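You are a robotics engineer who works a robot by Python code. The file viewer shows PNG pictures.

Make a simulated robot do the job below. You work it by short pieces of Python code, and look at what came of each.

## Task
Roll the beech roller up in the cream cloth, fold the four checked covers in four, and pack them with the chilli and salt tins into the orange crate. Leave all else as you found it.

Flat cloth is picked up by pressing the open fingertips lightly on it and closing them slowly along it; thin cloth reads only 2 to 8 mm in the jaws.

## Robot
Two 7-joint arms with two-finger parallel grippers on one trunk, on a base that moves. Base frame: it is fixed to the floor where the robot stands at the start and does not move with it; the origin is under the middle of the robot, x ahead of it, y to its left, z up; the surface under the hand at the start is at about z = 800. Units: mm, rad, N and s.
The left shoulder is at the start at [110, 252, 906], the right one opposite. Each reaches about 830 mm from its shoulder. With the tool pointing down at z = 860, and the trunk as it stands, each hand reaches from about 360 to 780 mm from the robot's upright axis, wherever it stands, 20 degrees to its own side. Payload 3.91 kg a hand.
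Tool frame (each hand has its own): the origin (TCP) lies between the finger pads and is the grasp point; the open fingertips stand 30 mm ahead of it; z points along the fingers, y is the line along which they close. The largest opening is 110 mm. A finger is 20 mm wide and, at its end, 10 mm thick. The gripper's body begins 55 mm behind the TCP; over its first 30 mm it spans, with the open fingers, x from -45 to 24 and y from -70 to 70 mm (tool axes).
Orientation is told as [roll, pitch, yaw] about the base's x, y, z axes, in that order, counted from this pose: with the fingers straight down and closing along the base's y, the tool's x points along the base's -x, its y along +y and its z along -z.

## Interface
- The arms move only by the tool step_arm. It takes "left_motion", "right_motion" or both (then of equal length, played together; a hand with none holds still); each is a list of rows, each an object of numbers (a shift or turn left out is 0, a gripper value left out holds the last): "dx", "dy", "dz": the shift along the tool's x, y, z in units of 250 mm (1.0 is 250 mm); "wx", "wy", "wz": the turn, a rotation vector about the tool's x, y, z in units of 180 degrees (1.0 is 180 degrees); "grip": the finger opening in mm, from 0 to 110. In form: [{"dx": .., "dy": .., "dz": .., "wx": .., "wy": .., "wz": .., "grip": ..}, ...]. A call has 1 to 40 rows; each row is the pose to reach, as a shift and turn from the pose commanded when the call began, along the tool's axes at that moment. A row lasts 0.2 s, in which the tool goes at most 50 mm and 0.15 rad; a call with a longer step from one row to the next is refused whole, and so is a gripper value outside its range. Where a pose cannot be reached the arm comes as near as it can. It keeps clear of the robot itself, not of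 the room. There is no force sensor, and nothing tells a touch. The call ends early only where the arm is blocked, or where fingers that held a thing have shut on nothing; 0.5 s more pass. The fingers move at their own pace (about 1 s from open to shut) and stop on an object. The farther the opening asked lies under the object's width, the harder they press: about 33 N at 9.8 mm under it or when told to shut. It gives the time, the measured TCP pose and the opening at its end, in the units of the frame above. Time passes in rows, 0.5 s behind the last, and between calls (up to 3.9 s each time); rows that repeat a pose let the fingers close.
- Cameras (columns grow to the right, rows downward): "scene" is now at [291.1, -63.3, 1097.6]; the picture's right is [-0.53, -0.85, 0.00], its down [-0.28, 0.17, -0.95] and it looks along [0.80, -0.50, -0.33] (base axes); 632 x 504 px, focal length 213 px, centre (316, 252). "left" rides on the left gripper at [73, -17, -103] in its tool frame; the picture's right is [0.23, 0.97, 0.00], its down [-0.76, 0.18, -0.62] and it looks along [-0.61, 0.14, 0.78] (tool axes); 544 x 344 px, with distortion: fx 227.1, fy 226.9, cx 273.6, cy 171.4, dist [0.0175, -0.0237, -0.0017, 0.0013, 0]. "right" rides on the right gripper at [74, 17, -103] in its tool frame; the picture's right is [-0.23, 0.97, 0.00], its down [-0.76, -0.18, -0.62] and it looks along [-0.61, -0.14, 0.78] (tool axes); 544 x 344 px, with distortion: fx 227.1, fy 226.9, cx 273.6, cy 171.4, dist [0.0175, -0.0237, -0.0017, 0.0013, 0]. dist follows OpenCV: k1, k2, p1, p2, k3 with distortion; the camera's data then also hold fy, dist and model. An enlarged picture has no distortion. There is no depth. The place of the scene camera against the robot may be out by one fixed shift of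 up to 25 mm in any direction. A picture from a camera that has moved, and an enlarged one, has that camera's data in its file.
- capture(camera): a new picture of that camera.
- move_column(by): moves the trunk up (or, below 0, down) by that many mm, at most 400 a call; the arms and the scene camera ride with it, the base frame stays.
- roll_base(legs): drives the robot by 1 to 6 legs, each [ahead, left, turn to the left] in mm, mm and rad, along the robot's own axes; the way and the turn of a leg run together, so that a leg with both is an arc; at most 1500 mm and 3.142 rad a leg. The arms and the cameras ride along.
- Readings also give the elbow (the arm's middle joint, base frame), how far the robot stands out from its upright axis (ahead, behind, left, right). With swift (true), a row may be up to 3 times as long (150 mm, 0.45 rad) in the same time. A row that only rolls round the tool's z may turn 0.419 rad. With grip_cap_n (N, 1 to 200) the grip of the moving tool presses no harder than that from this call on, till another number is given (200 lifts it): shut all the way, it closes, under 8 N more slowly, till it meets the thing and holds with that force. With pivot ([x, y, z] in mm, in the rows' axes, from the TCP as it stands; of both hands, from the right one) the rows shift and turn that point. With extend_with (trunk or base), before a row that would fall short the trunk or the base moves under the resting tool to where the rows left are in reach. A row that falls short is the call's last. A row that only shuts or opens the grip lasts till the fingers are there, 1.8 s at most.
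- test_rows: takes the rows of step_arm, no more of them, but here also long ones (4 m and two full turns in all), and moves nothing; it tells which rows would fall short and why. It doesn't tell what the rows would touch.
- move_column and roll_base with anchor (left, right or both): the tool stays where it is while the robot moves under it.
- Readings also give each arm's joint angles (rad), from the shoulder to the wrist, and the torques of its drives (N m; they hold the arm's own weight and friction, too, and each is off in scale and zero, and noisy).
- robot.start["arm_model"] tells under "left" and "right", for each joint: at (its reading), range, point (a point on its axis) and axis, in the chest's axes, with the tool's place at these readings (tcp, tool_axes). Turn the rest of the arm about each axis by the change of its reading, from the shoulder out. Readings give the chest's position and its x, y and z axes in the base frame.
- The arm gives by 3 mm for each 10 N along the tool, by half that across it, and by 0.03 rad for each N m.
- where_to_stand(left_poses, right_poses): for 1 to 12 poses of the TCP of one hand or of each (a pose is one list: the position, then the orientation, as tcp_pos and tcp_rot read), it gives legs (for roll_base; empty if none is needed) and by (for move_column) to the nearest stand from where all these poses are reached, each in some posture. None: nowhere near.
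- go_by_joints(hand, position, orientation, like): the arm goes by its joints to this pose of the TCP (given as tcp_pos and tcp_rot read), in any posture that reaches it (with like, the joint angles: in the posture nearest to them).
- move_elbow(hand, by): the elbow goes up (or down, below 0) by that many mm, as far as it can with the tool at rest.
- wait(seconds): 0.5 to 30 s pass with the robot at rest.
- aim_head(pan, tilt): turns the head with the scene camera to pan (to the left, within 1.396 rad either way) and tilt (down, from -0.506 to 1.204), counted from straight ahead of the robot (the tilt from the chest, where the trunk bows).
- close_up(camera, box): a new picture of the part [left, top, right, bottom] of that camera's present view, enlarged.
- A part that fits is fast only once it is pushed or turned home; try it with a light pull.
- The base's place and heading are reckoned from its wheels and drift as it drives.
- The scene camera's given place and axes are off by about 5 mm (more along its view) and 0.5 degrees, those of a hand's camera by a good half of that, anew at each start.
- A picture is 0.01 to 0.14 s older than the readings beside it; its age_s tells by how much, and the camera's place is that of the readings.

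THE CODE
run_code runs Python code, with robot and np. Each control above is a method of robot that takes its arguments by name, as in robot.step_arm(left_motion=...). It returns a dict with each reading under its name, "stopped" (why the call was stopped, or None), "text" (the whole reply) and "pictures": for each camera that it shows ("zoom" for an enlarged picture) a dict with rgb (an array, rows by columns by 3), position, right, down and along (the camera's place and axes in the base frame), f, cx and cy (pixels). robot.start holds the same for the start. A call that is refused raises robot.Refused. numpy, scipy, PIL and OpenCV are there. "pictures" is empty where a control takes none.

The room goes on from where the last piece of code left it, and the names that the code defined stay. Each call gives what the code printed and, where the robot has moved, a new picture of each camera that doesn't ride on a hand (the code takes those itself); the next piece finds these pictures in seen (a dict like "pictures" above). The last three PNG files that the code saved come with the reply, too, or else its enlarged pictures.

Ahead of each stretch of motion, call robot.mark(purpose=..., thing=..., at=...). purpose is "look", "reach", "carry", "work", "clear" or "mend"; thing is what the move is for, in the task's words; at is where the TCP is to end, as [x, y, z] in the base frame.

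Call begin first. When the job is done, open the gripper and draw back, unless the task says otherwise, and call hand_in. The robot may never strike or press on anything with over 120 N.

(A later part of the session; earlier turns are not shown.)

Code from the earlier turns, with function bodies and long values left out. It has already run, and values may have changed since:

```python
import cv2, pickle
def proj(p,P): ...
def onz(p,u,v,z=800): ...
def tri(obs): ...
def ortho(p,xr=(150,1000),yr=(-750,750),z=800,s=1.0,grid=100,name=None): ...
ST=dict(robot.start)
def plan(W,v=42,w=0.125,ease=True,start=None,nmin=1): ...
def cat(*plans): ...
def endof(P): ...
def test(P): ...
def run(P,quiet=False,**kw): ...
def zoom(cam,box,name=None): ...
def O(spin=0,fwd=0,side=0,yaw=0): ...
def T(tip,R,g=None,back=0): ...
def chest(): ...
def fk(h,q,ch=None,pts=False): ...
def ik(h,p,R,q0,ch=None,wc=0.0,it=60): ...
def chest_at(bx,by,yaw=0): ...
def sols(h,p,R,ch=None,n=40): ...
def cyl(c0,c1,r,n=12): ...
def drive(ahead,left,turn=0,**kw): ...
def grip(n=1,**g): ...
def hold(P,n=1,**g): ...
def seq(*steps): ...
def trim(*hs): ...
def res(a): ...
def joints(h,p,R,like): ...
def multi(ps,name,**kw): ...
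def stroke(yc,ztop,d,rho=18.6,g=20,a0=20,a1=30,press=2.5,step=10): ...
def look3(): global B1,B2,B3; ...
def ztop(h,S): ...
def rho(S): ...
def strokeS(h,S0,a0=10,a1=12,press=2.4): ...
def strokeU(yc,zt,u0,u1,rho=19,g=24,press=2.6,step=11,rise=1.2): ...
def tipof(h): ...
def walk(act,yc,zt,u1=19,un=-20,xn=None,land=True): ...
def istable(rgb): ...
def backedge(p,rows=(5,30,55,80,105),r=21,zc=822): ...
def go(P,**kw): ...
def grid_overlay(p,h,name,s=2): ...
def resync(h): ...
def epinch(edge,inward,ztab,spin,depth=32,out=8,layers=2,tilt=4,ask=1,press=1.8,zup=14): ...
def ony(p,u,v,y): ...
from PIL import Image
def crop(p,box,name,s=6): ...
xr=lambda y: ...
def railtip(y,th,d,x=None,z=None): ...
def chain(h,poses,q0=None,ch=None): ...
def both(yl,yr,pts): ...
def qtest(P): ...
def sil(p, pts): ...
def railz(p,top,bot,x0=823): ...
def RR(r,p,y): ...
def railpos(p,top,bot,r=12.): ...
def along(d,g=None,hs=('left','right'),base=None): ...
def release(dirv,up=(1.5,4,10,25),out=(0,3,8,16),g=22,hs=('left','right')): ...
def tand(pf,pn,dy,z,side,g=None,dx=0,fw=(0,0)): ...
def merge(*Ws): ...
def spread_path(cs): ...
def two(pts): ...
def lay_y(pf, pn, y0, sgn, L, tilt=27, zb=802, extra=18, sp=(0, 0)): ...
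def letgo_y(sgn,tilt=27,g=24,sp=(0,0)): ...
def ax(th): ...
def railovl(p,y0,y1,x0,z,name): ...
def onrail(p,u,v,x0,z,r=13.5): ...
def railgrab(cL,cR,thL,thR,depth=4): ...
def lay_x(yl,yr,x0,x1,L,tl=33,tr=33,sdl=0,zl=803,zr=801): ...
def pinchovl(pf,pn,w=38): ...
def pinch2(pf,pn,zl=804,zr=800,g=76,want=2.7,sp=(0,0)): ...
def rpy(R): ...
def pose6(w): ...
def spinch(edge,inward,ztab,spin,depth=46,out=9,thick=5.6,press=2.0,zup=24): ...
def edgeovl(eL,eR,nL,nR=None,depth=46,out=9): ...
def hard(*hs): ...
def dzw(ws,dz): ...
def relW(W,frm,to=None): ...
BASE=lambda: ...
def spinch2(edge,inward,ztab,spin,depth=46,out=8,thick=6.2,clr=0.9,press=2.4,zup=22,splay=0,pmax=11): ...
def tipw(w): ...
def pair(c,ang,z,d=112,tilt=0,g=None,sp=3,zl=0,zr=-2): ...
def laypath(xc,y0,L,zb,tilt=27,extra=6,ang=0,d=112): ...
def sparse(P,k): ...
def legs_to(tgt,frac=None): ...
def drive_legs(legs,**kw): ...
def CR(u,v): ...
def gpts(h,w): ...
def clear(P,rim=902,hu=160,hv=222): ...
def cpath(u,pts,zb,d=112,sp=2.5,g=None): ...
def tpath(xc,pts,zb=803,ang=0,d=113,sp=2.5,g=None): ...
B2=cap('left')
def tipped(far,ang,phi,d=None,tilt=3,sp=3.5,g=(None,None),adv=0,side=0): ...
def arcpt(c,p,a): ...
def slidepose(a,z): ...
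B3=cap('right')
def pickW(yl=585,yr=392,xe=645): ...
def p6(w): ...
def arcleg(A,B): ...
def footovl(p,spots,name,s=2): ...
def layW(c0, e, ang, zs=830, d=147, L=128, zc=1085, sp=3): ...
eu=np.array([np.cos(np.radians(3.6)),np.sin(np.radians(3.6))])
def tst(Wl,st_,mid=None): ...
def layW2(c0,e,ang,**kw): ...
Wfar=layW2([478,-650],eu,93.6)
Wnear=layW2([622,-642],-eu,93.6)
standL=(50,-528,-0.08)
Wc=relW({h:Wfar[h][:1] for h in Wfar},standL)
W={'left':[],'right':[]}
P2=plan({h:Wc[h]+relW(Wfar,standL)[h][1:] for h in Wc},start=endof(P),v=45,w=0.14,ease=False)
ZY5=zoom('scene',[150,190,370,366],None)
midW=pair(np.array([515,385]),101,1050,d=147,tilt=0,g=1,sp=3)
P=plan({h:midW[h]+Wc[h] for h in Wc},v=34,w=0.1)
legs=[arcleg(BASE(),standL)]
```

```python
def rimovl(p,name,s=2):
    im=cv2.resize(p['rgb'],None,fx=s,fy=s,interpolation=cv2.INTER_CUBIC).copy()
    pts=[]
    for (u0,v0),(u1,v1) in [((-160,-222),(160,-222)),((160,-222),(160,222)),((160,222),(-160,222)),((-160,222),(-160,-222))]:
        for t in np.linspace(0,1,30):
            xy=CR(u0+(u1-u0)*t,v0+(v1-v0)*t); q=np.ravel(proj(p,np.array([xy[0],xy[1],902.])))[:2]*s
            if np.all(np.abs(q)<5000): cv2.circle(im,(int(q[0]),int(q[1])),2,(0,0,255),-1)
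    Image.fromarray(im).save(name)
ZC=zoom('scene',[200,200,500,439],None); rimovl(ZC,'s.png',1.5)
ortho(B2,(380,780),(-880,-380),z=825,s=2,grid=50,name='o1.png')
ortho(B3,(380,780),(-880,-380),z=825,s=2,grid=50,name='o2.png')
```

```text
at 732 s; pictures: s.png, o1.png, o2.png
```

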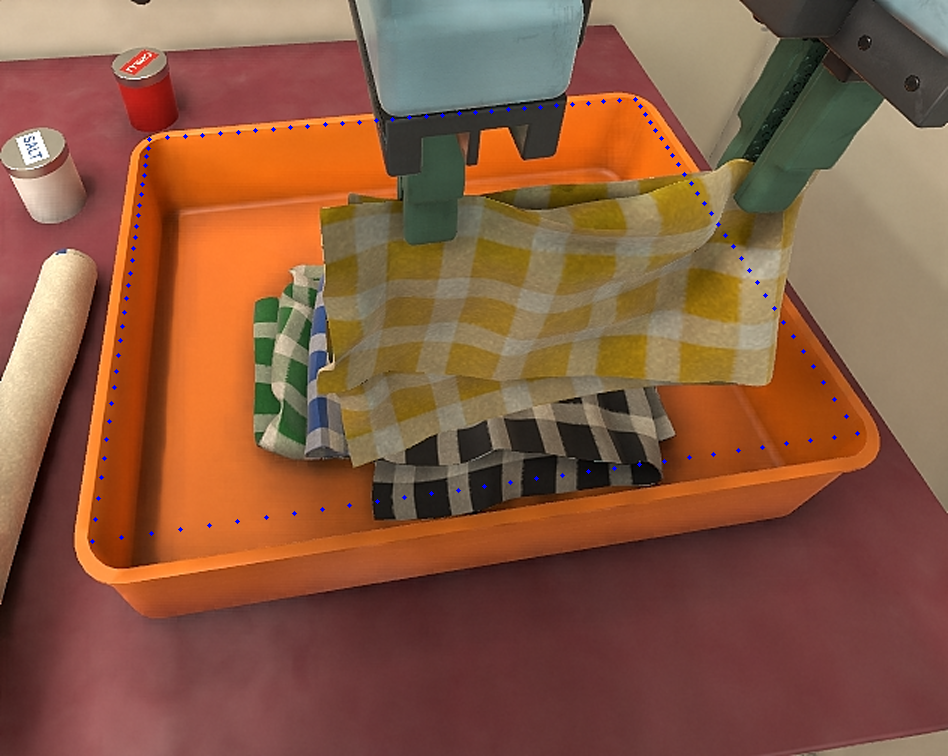

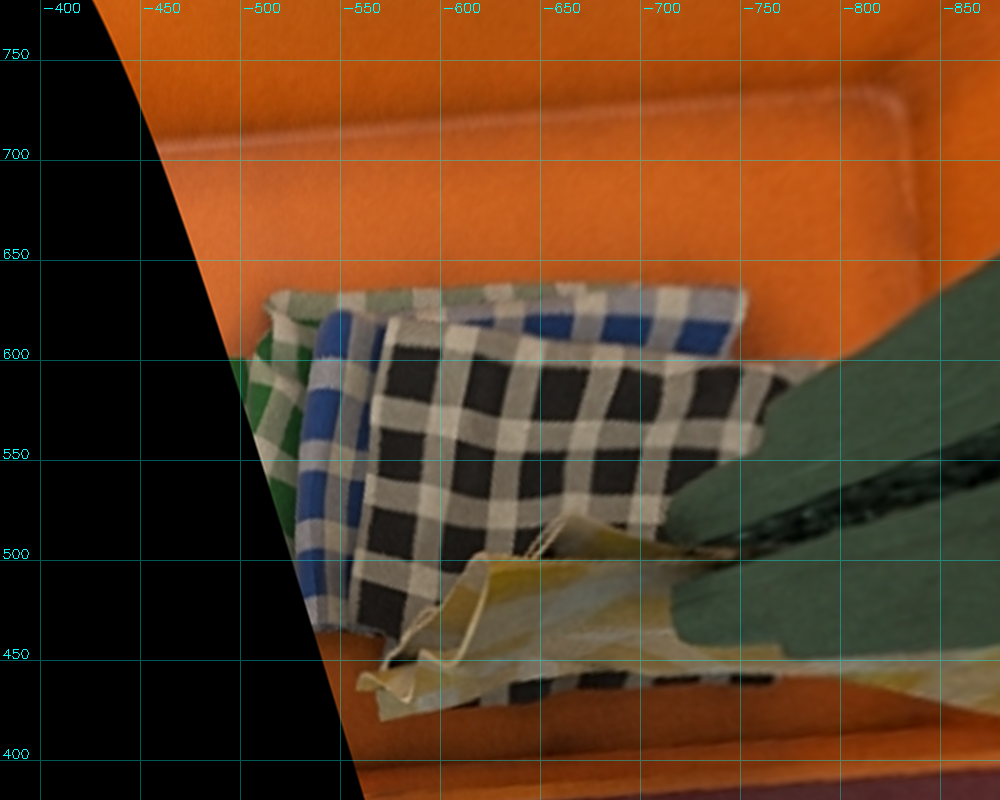

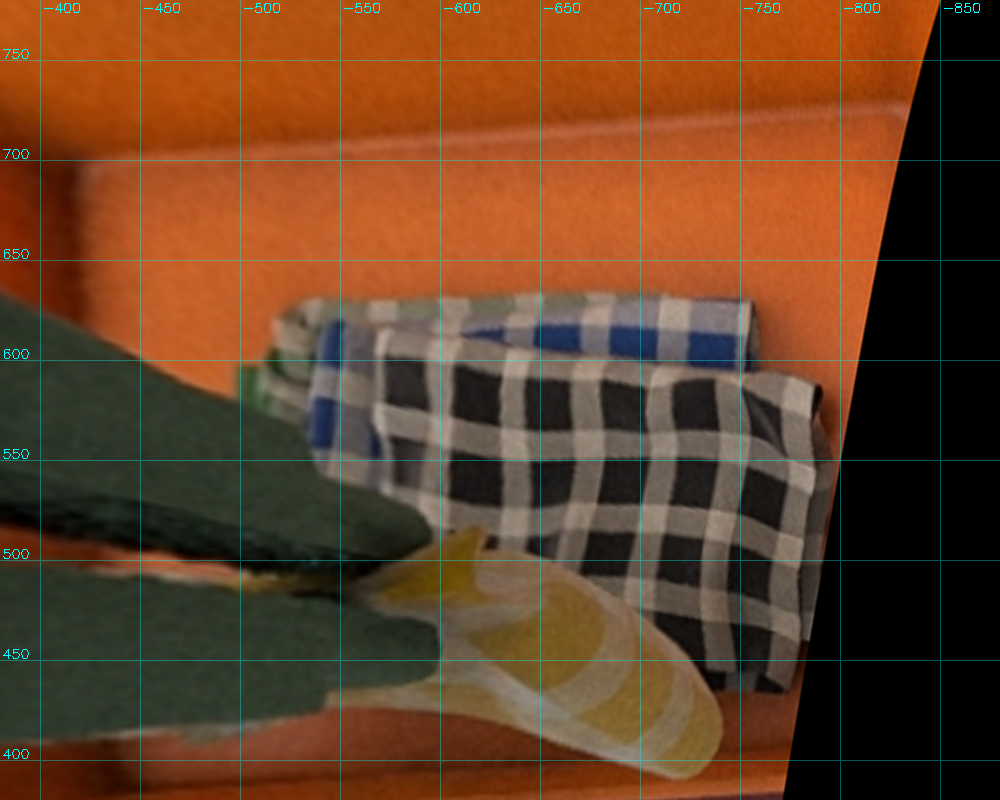

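```python
print('L3 corner',tri([(ZC,352/1.5,466/1.5),(B2,514/2,35/2)]),tri([(ZC,352/1.5,466/1.5),(B2,540/2,24/2)]))
print('top corner',tri([(ZC,318/1.5,380/1.5),(B2,540/2,24/2)]))
print('spine hem',tri([(ZC,768/1.5,384/1.5),(B3,615/2,64/2)]))
z=zoom('left',[220,0,340,120],None); Image.fromarray(z['rgb']).resize((1088,688),Image.LANCZOS).save('zl.png')
z=zoom('right',[220,15,360,160],None); Image.fromarray(z['rgb']).resize((1088,688),Image.LANCZOS).save('zr.png')
z=zoom('scene',[285,235,465,379],None); Image.fromarray(z['rgb']).resize((948,756),Image.LANCZOS).save('s.png')
```

```text
L3 corner (array([ 420.13, -556.8 ,  916.31]), [1.6, 1.6]) (array([ 433.26, -554.84,  880.57]), [1.0, 1.0])
top corner (array([ 432.17, -540.09,  991.8 ]), [0.2, 0.2])
spine hem (array([ 422.57, -768.5 ,  977.31]), [0.6, 0.6])
at 732 s; pictures: zl.png, zr.png, s.png
```

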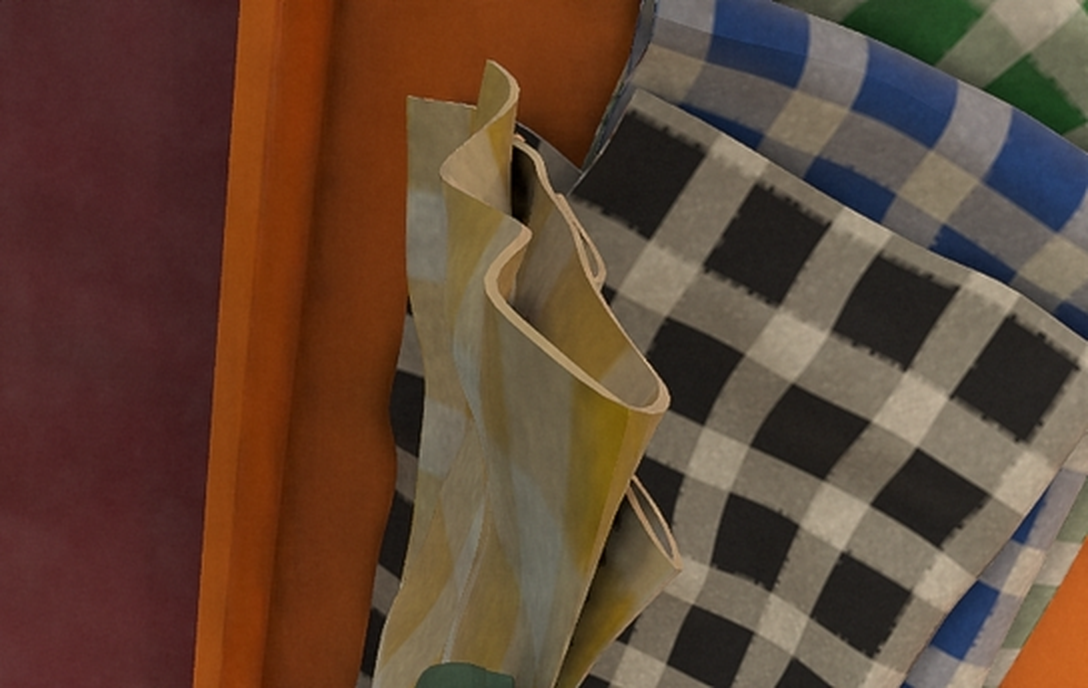

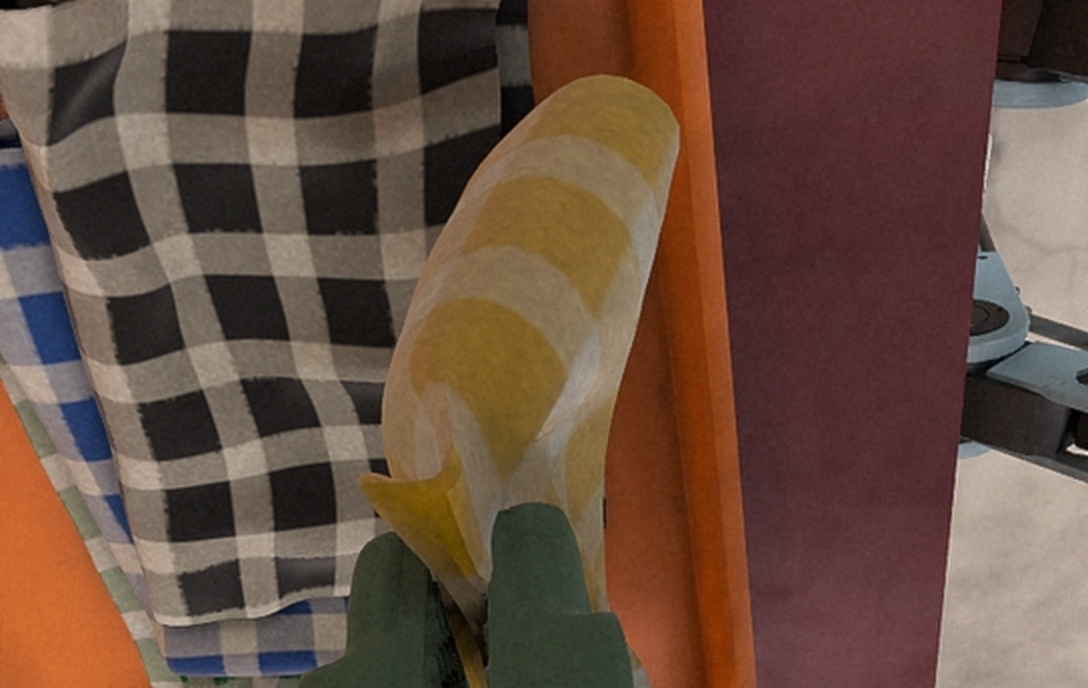

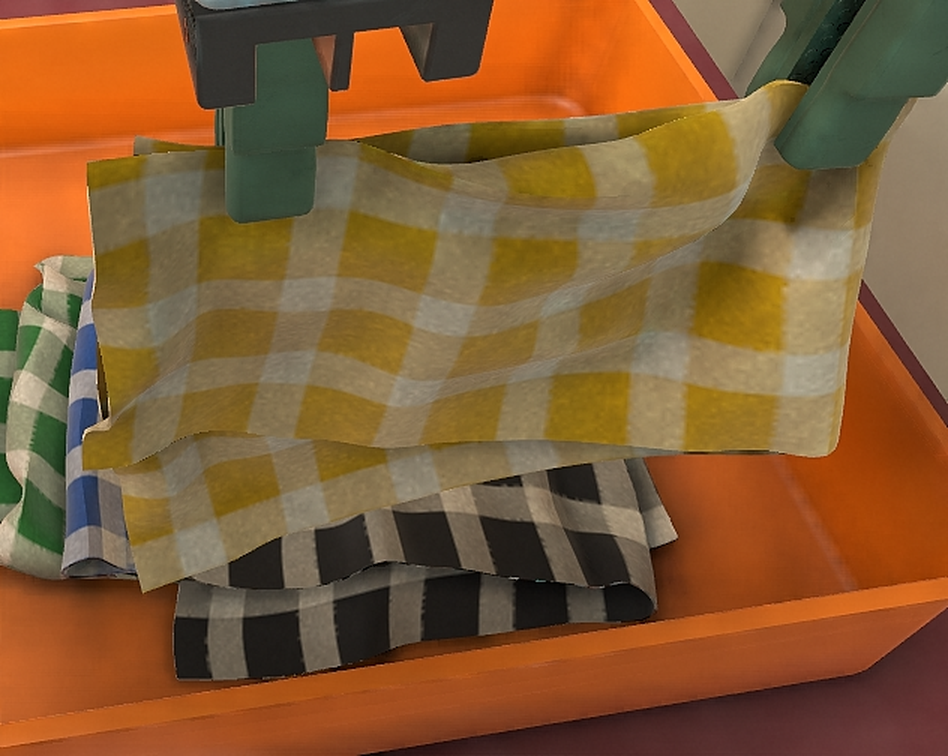

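```python
def pr_(s,z,t,g=1,c0=np.array([478.,-662]),d=147):
    return pair(c0+eu*s,93.6,z,d=d,tilt=-t,g=g,sp=3)
w=pr_(0,900,20); print(w['left'][0][1][:,2], Wfar['left'][5][1][:,2])
pts=[(-12,995,0),(12,950,6),(45,910,12),(83,870,18),(120,848,20)]
W={h:[pr_(*p_)[h][0] for p_ in pts] for h in ['left','right']}
P=plan(W,v=[34,22,20,18,14],w=0.1)
rel=[(136,851,20,26),(160,882,14,28),(165,960,5,28)]
Wrel={h:[pr_(*p_)[h][0] for p_ in rel] for h in ['left','right']}
Prel=plan(Wrel,start=endof(P),v=[10,20,30])
print(clear(P),clear(Prel)); test(cat(P,Prel))
```

```text
[-0.34 -0.07 -0.94] [-0.34 -0.07 -0.94]
{'left': 36.6, 'right': 35.8} {'left': 19.9, 'right': 18.7}
24 rows: every row is in reach
at 732 s; pictures: scene
```

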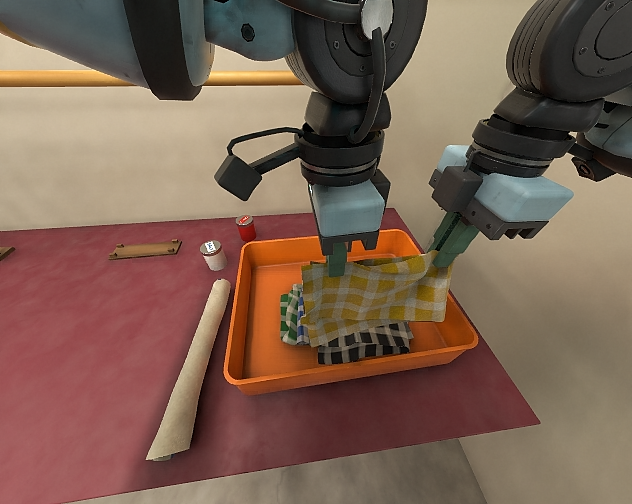

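```python
run(P)
z=zoom('scene',[250,230,450,390],None); Image.fromarray(z['rgb']).resize((948,756),Image.LANCZOS).save('s.png')
look3()
```

```text
TEXT ["left joints allow a turn about the tool's z of: [5.585, -0.698]", "right joints allow a turn about the tool's z of: [4.014, -1.92]"]
left [ 601.6 -577.9  875.3] [-20.17  -3.09 -84.51] w 3.2 err [-1.68  1.   -0.85] 0.016 q [2.143, -0.049, -2.203, 0.874, -0.721, 1.354, 2.421] el [458.1, -359.0, 1157.9]
right [ 610.7 -726.7  874.2] [20.11 -3.32 92.93] w 5.4 err [-2.    2.04  0.05] 0.011 q [1.89, 0.279, -1.581, 0.962, 1.719, -1.719, -1.019] el [409.8, -883.0, 1092.0]
t 735.8 base [47.6, -541.0, -0.085] chest [93.0, -542.1, 1148.1] [0.8916, -0.0716, -0.4472] trunk [-403.0, 111.0] head [0.002, 0.782]
at 736 s; pictures: scene, s.png, l.png, r.png
```

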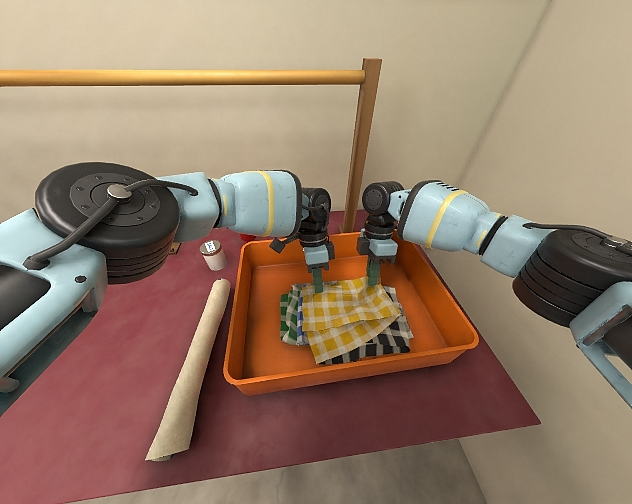

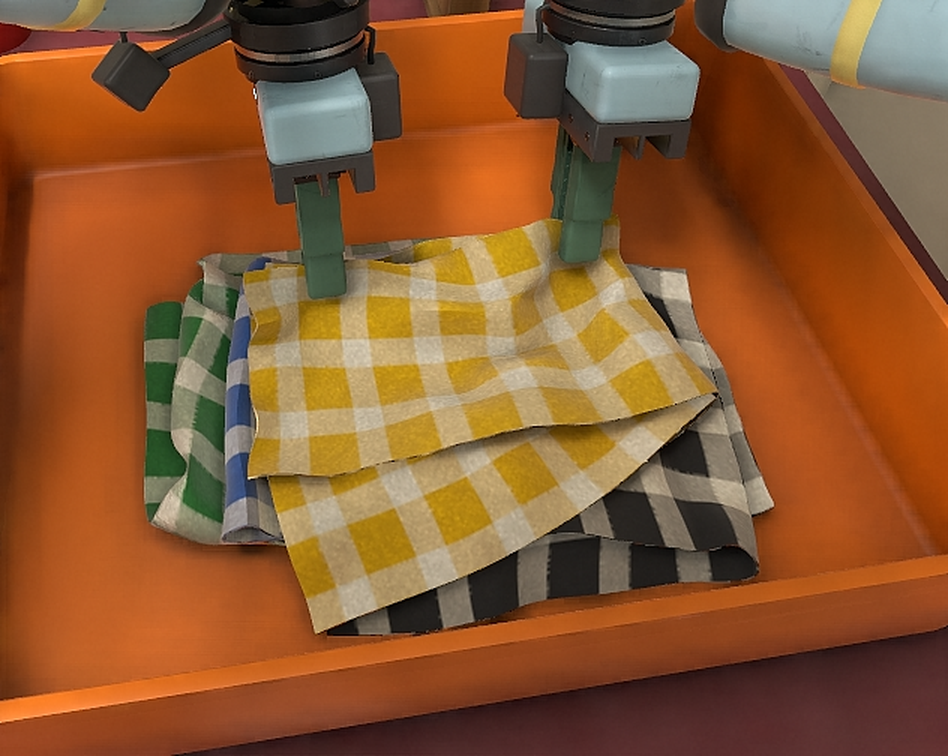

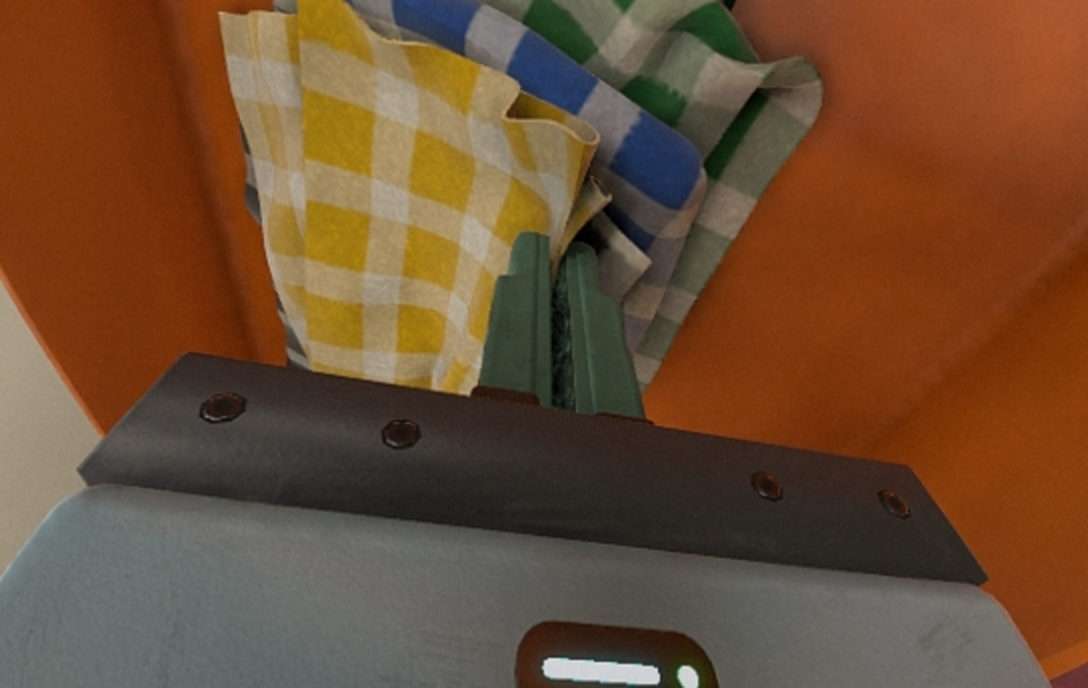

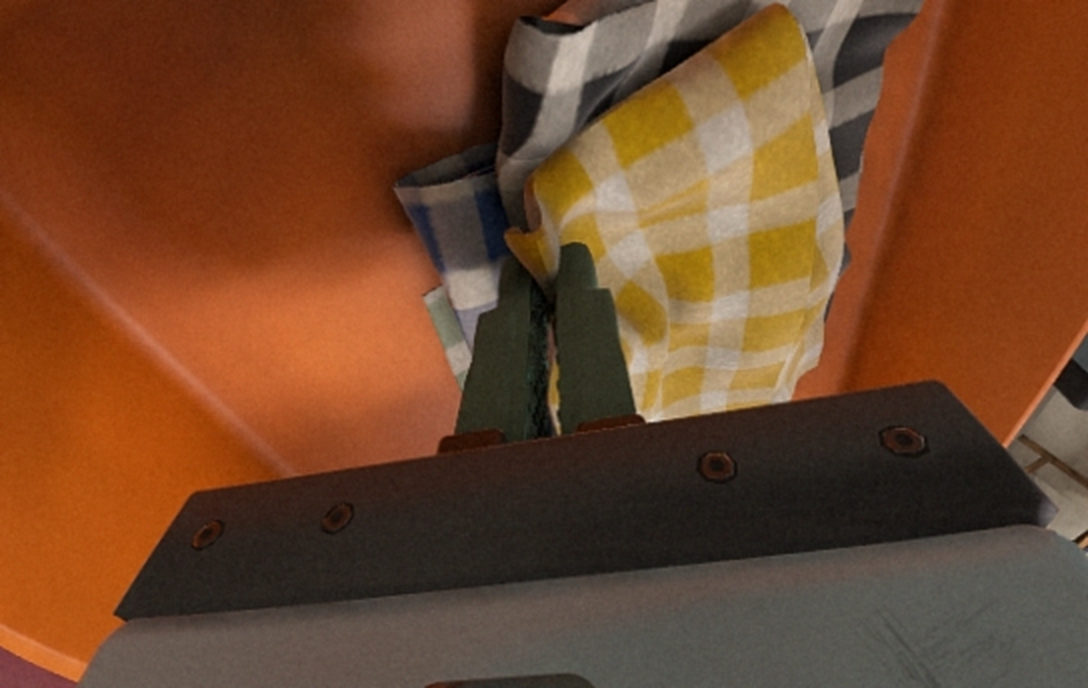

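```python
ZL=z
def zz(p,u,v): return (p,u/1.5,v/1.5)
print('top corner',tri([zz(ZL,247,478),(B2,299/2,0)]), onz(ZL,247/1.5,478/1.5,842))
print('L3 corner',tri([zz(ZL,315,632),(B2,220/2,13/2)]), onz(ZL,315/1.5,632/1.5,828))
print('spine hem',tri([zz(ZL,718,395),(B3,790/2,6/2)]))
ortho(ZL,(400,680),(-820,-480),z=835,s=3,grid=50,name='o1.png')
z=zoom('left',[90,0,330,152],None); Image.fromarray(z['rgb']).resize((1088,688),Image.LANCZOS).save('zl.png')
z=zoom('scene',[295,300,405,388],None); Image.fromarray(z['rgb']).resize((948,756),Image.LANCZOS).save('s.png')
```

```text
top corner (array([ 488.82, -539.75,  835.4 ]), [2.5, 2.5]) [ 485.05 -537.55  842.  ]
L3 corner (array([ 426.72, -565.84,  809.47]), [0.4, 0.4]) [ 420.66 -564.81  828.  ]
spine hem (array([ 513.4 , -776.69,  838.4 ]), [1.8, 1.8])
at 736 s; pictures: o1.png, zl.png, s.png
```

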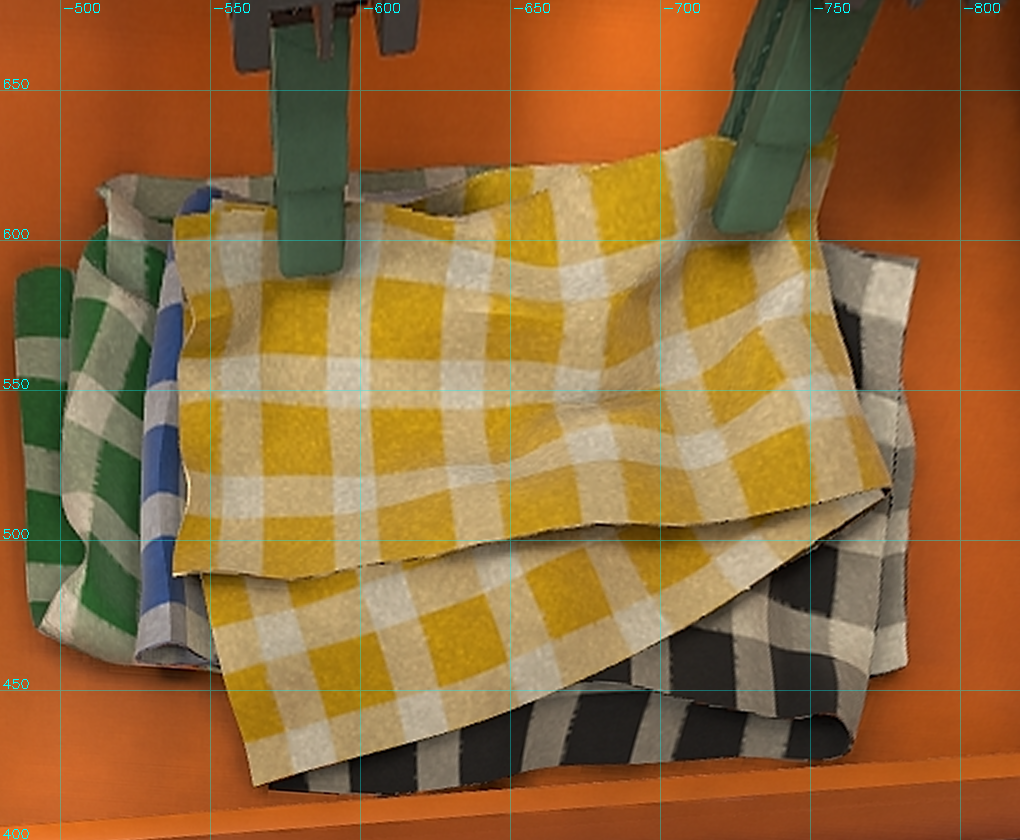

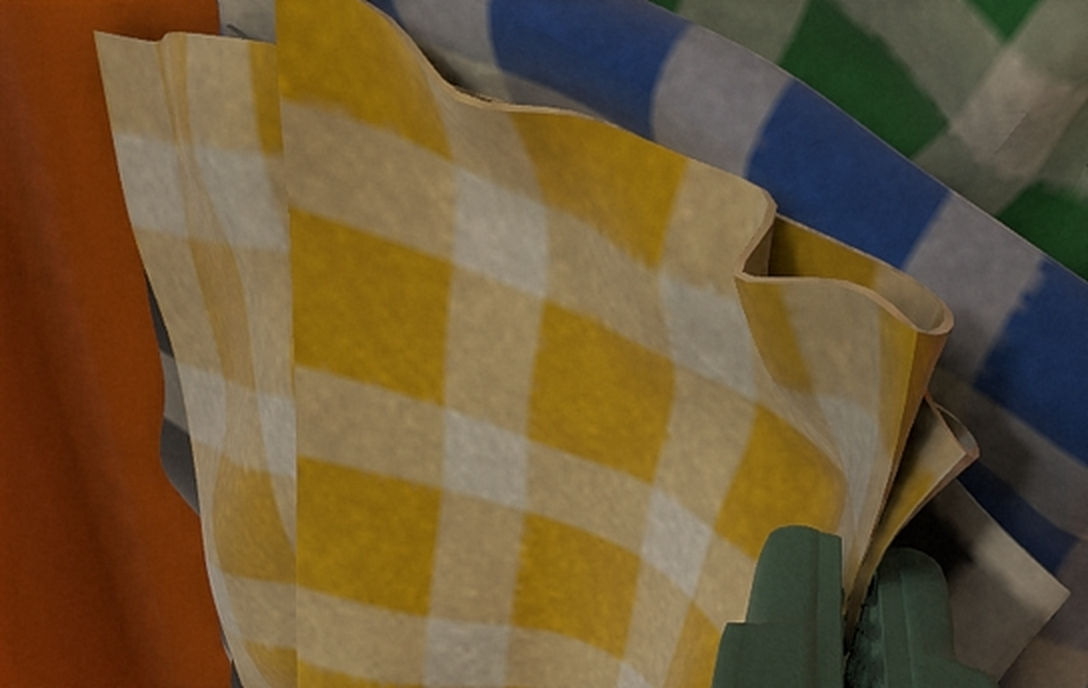

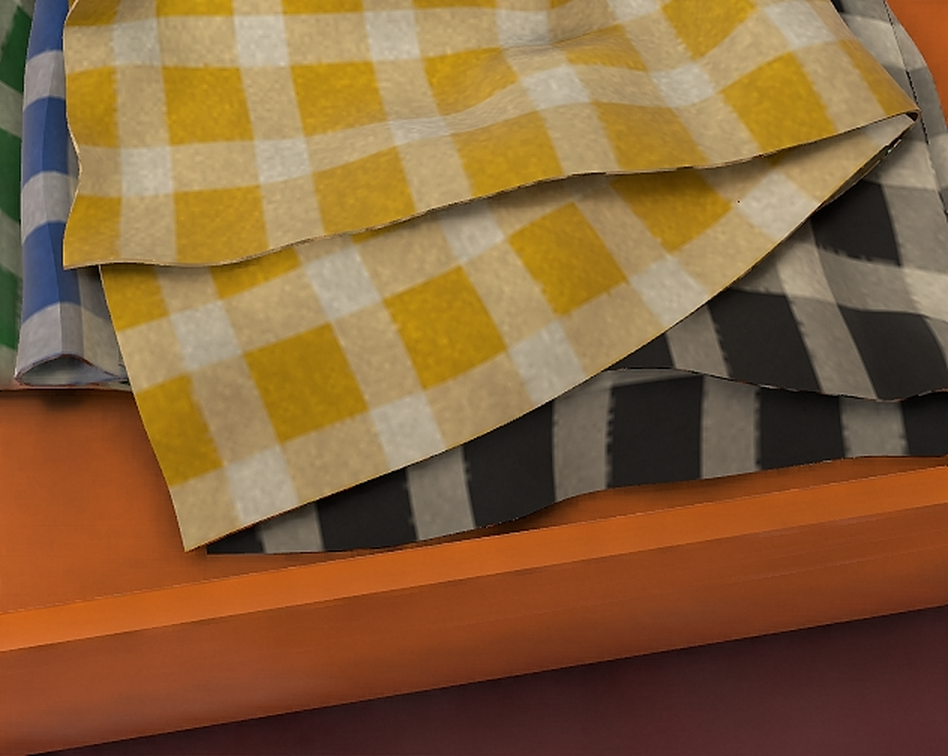

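```python
robot.mark(purpose='clear',thing='yellow checked cover',at=[640,-580,935])
def sh(w,d,g=None): return (w[0]+np.array(d,float),w[1],w[2] if g is None else g)
a=pr_(120,846,20); b=pr_(133,848,20,26); c=pr_(155,878,14,28); d_=pr_(150,915,6,28)
W={'left':[sh(a['left'][0],[15,0,0]),sh(b['left'][0],[15,0,0]),sh(c['left'][0],[8,0,0]),sh(d_['left'][0],[-10,5,0])],
   'right':[sh(a['right'][0],[0,0,0]),b['right'][0],c['right'][0],sh(d_['right'][0],[0,-10,10])]}
P0=plan({h:W[h][:1] for h in W},v=9)
P1={h:[(W[h][0][0]+(W[h][1][0]-W[h][0][0])*f,W[h][0][1],g) for f,g in [(0.3,14),(0.65,22),(1,26)]] for h in W}
P2=plan({h:W[h][2:] for h in W},start=endof(P1),v=[18,22])
P=cat(cat(P0,P1),P2); print(clear(P)); test(P); run(P)
ZL=zoom('scene',[270,245,440,381],None); Image.fromarray(ZL['rgb']).resize((948,756),Image.LANCZOS).save('s.png')
look3()
```

```text
{'left': 10.3, 'right': 20.5}
11 rows: every row is in reach
TEXT ["left joints allow a turn about the tool's z of: [5.585, -0.524]", "right joints allow a turn about the tool's z of: [4.014, -1.92]"]
left [ 614.7 -570.3  944.4] [ -6.19  -3.5  -85.31] w 29.2 err [-1.42  2.16 -0.39] 0.016 q [2.374, 0.03, -2.224, 1.159, -0.822, 1.182, 2.566] el [449.0, -331.9, 1235.0]
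right [ 634.4 -734.8  952.2] [ 6.02 -3.32 93.62] w 29.0 err [-1.14  2.51 -0.59] 0.008 q [2.021, 0.391, -1.548, 1.173, 1.662, -1.634, -0.932] el [400.9, -919.1, 1137.1]
t 738.5 base [47.6, -540.9, -0.085] chest [92.8, -542.0, 1149.2] [0.8923, -0.0717, -0.4458] trunk [-403.0, 111.0] head [0.002, 0.782]
at 738 s; pictures: scene, s.png, l.png, r.png
```

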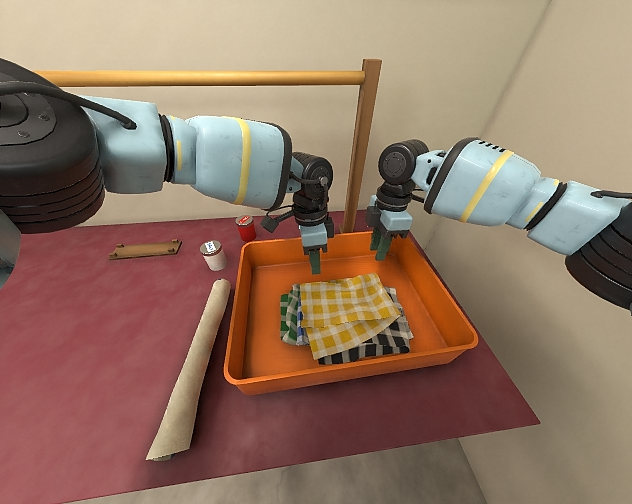

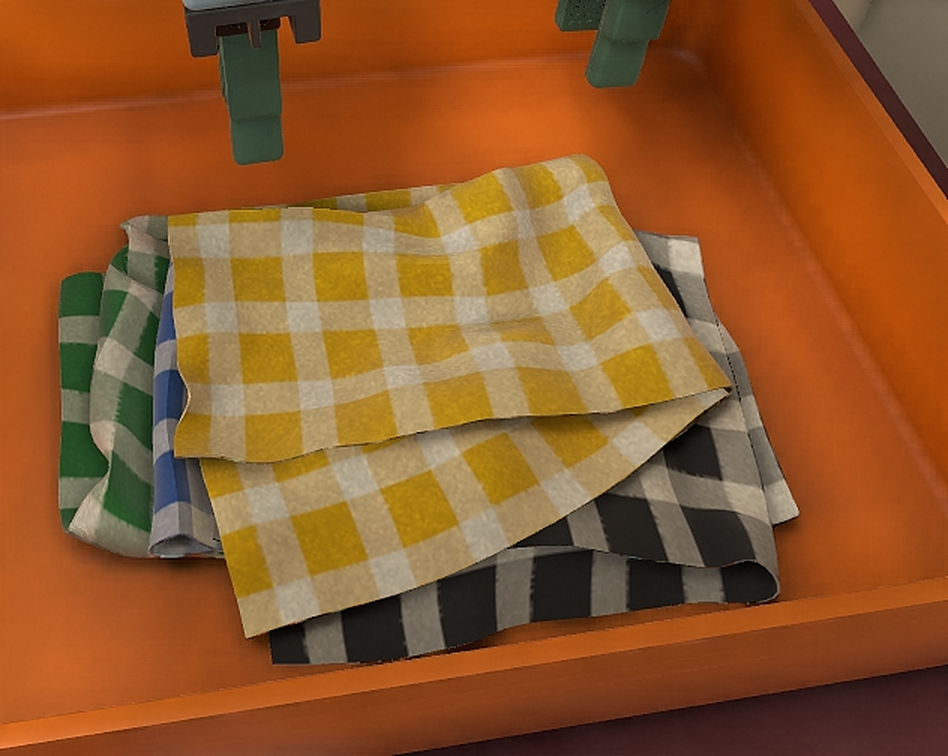

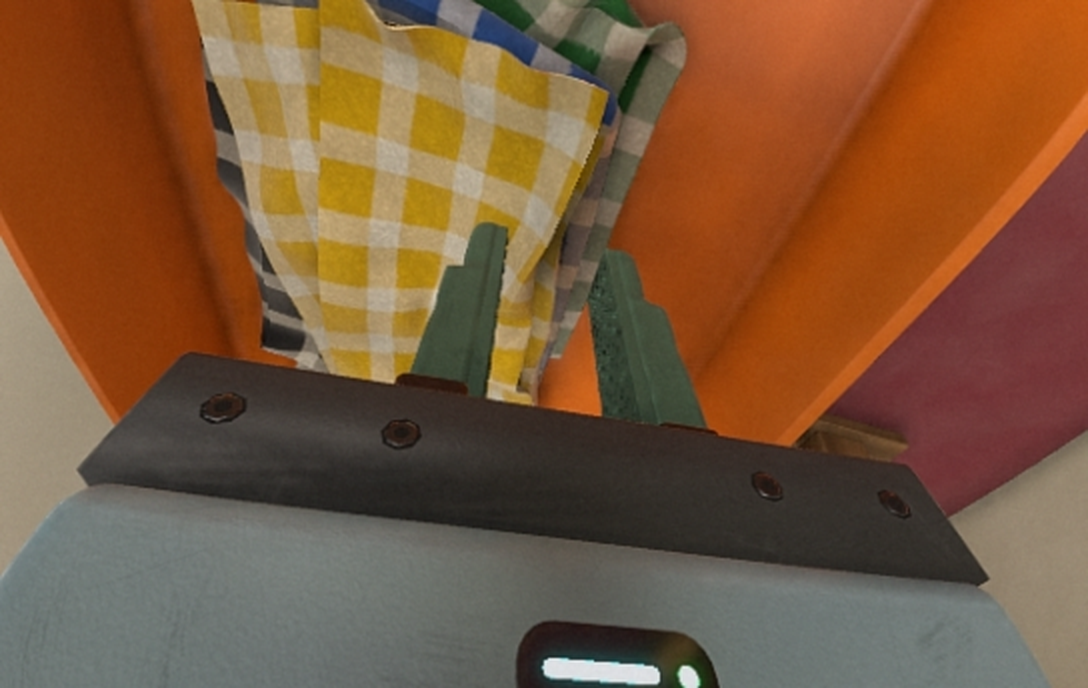

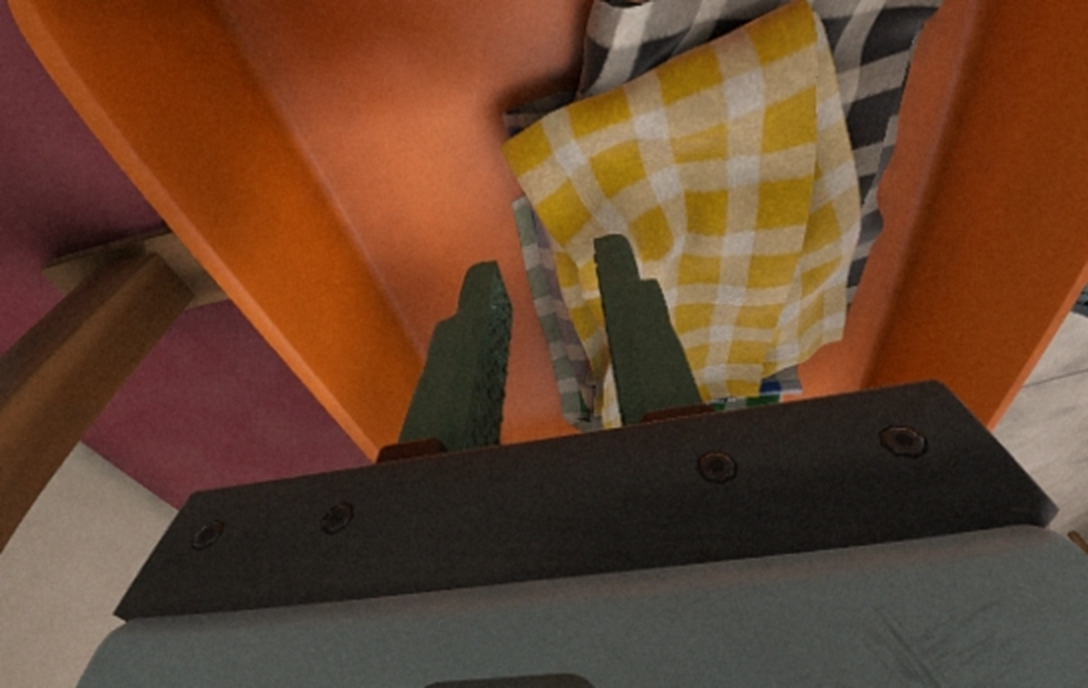

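```python
ZA=zoom('left',[80,0,320,152],None); Image.fromarray(ZA['rgb']).resize((1088,688),Image.LANCZOS).save('zl.png')
ZB=zoom('right',[290,60,450,215],None); print(ZB['rgb'].shape); Image.fromarray(ZB['rgb']).resize((ZB['rgb'].shape[1]*2,ZB['rgb'].shape[0]*2),Image.LANCZOS).save('zr.png')
ZD=zoom('scene',[292,295,382,367],None); Image.fromarray(ZD['rgb']).resize((948,756),Image.LANCZOS).save('s.png')
```

```text
(346, 544, 3)
at 738 s; pictures: zl.png, zr.png, s.png
```

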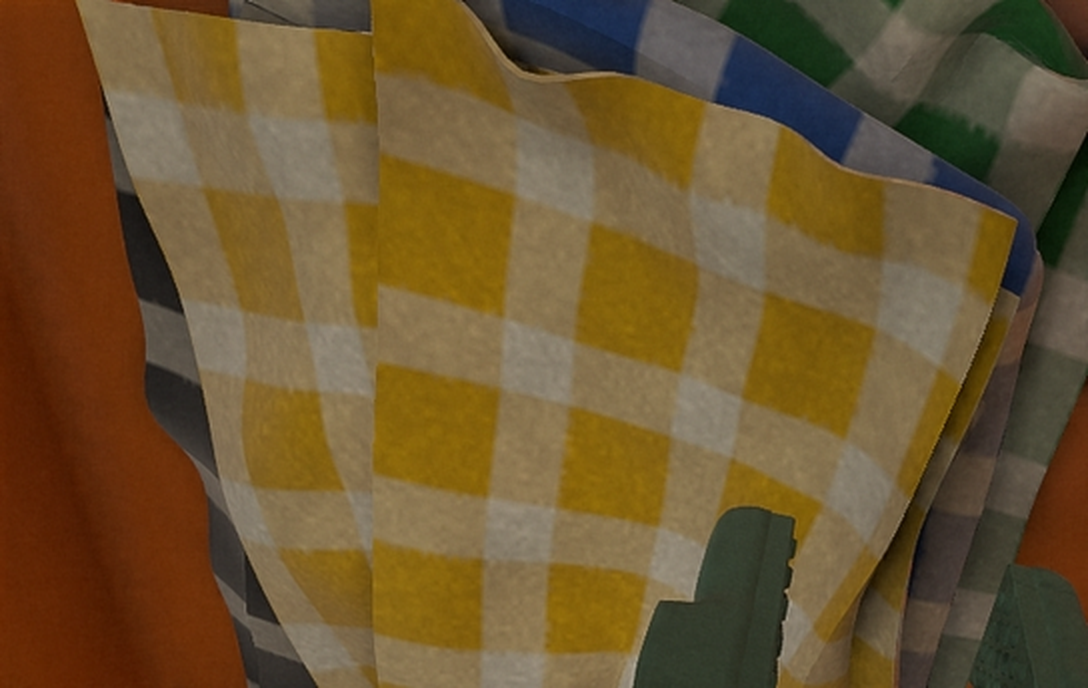

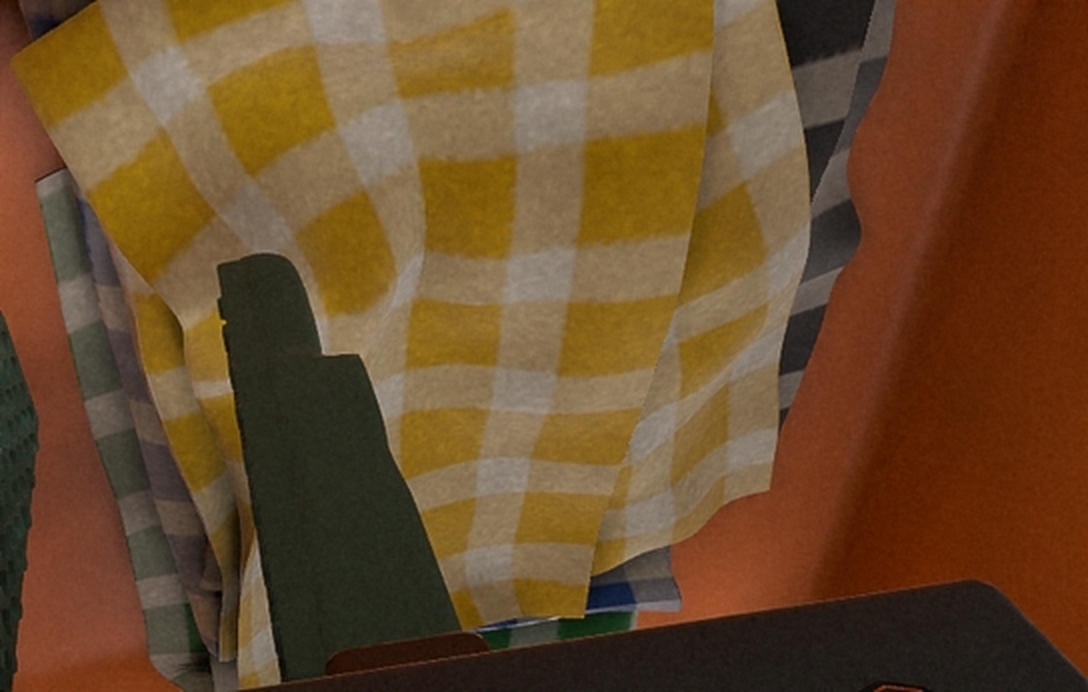

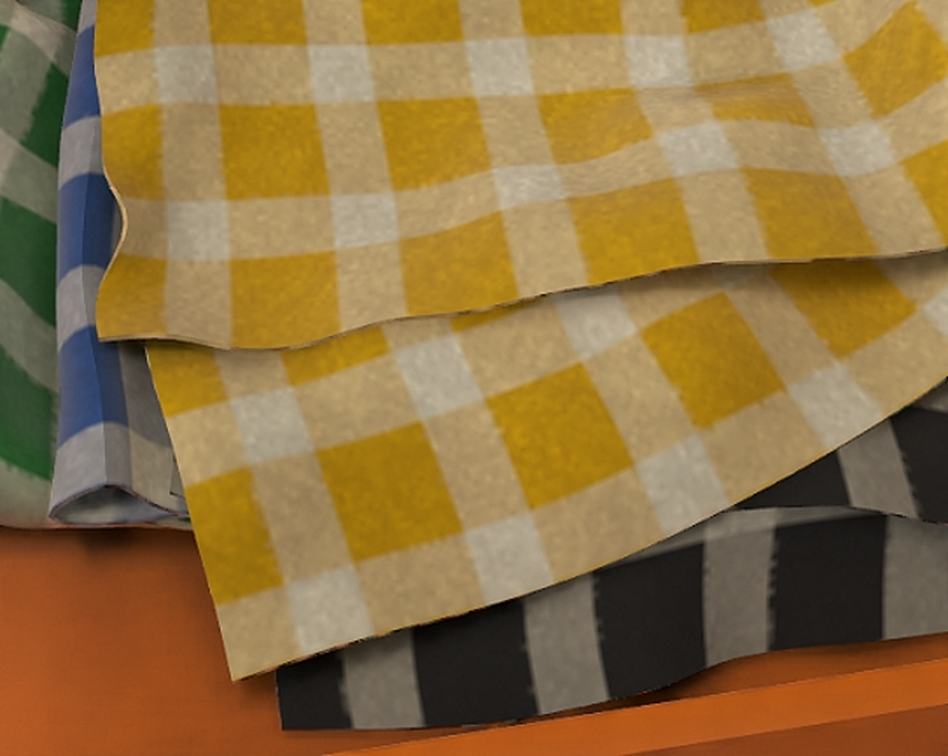

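```python
Mp={'W11':((197,231),(554,160)),'W12':((187,74),(728,238)),'W21':((363,220),(537,362)),'W22':((340,71),(708,410)),'W31':((530,186),(517,532)),
'hem1a':((164,338),(377,72)),'hem1b':((234,348),(378,155)),'hem2a':((340,333),(378,286)),'hem2b':((405,317),(377,364)),
'L3w1':((272,422),(288,160)),'L3w2':((437,375),(350,358)),'L3h1':((325,610),(150,140)),'L3c':((232,680),(76,-2)),'L3 edge y/p':((167,415),(315,32))}
for k,(a,b) in Mp.items(): print(k,tri([(ZD,a[0]/1.5,a[1]/1.5),(ZA,b[0]/2,b[1]/2)]))
print('L3c',tri([(ZD,232/1.5,680/1.5),(ZB,385,245)]),'topc',tri([(ZD,99/1.5,340/1.5),(ZB,292,308)]))
print('W11 r',tri([(ZA,554/2,160/2),(ZB,490/2,565/2)]),'W21 r',tri([(ZA,537/2,362/2),(ZB,503/2,475/2)]))
```

```text
W11 (array([ 528.37, -558.09,  822.43]), [0.6, 0.6])
W12 (array([ 565.36, -557.99,  830.29]), [0.4, 0.4])
W21 (array([ 528.25, -597.4 ,  823.67]), [0.3, 0.3])
W22 (array([ 567.06, -595.21,  824.79]), [0.5, 0.5])
W31 (array([ 529.51, -635.79,  832.26]), [0.2, 0.2])
hem1a (array([ 498.63, -550.51,  832.07]), [0.6, 0.6])
hem1b (array([ 496.83, -565.49,  828.81]), [0.3, 0.3])
hem2a (array([ 497.47, -588.99,  831.61]), [0.6, 0.6])
hem2b (array([ 498.56, -603.51,  835.3 ]), [0.9, 0.9])
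L3w1 (array([ 479.48, -572.28,  829.23]), [0.1, 0.1])
L3w2 (array([ 488.56, -609.27,  827.02]), [0.3, 0.3])
L3h1 (array([ 444.5 , -581.29,  818.1 ]), [0.8, 0.8])
L3c (array([ 432.85, -561.12,  816.02]), [0.6, 0.6])
L3 edge y/p (array([ 484.22, -549.98,  825.52]), [0.1, 0.1])
L3c (array([ 429.94, -561.55,  820.96]), [1.5, 1.5]) topc (array([ 495.1 , -536.92,  837.23]), [1.5, 1.5])
W11 r (array([ 525.3 , -557.74,  823.64]), [3.2, 3.2]) W21 r (array([ 525.36, -597.92,  825.03]), [3.3, 3.3])
at 738 s; pictures: none, as the robot has not moved
```

```python
robot.mark(purpose='reach',thing='yellow checked cover',at=[502,-543,859])
Lprev=B2; ZAprev=ZA
RK=O(184)
W={'left':[T([545,-548,905],O(215),30),T([503,-543,858],RK,30)]}
P=plan(W,v=[36,24],w=0.14); print(clear({'left':P['left']})); test(P); run(P)
look3()
ZA=zoom('left',[170,40,380,173],None); Image.fromarray(ZA['rgb']).resize((1088,688),Image.LANCZOS).save('zl.png')
ZD=zoom('scene',[275,275,385,363],None); Image.fromarray(ZD['rgb']).resize((948,756),Image.LANCZOS).save('s.png')
```

```text
{'left': 67.7}
13 rows: every row is in reach
TEXT ["left joints allow a turn about the tool's z of: [4.538, -1.745]"]
left [ 500.4 -543.8  886.8] [   0.29   -0.23 -175.38] w 29.2 err [-2.6 -0.8 -1.2] 0.013 q [2.367, 0.185, -2.161, 1.775, -1.306, 1.007, 1.574] el [451.9, -280.8, 1233.0]
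right [ 634.3 -735.2  952.3] [ 6.13 -3.32 93.62] w 29.0 err [-1.24  2.11 -0.49] 0.009 q [2.021, 0.391, -1.548, 1.171, 1.663, -1.635, -0.934] el [400.9, -919.1, 1137.1]
t 741.5 base [47.7, -540.9, -0.085] chest [92.7, -542.2, 1149.2] [0.8923, -0.0716, -0.4457] trunk [-403.0, 111.0] head [0.002, 0.782]
at 742 s; pictures: scene, r.png, zl.png, s.png
```

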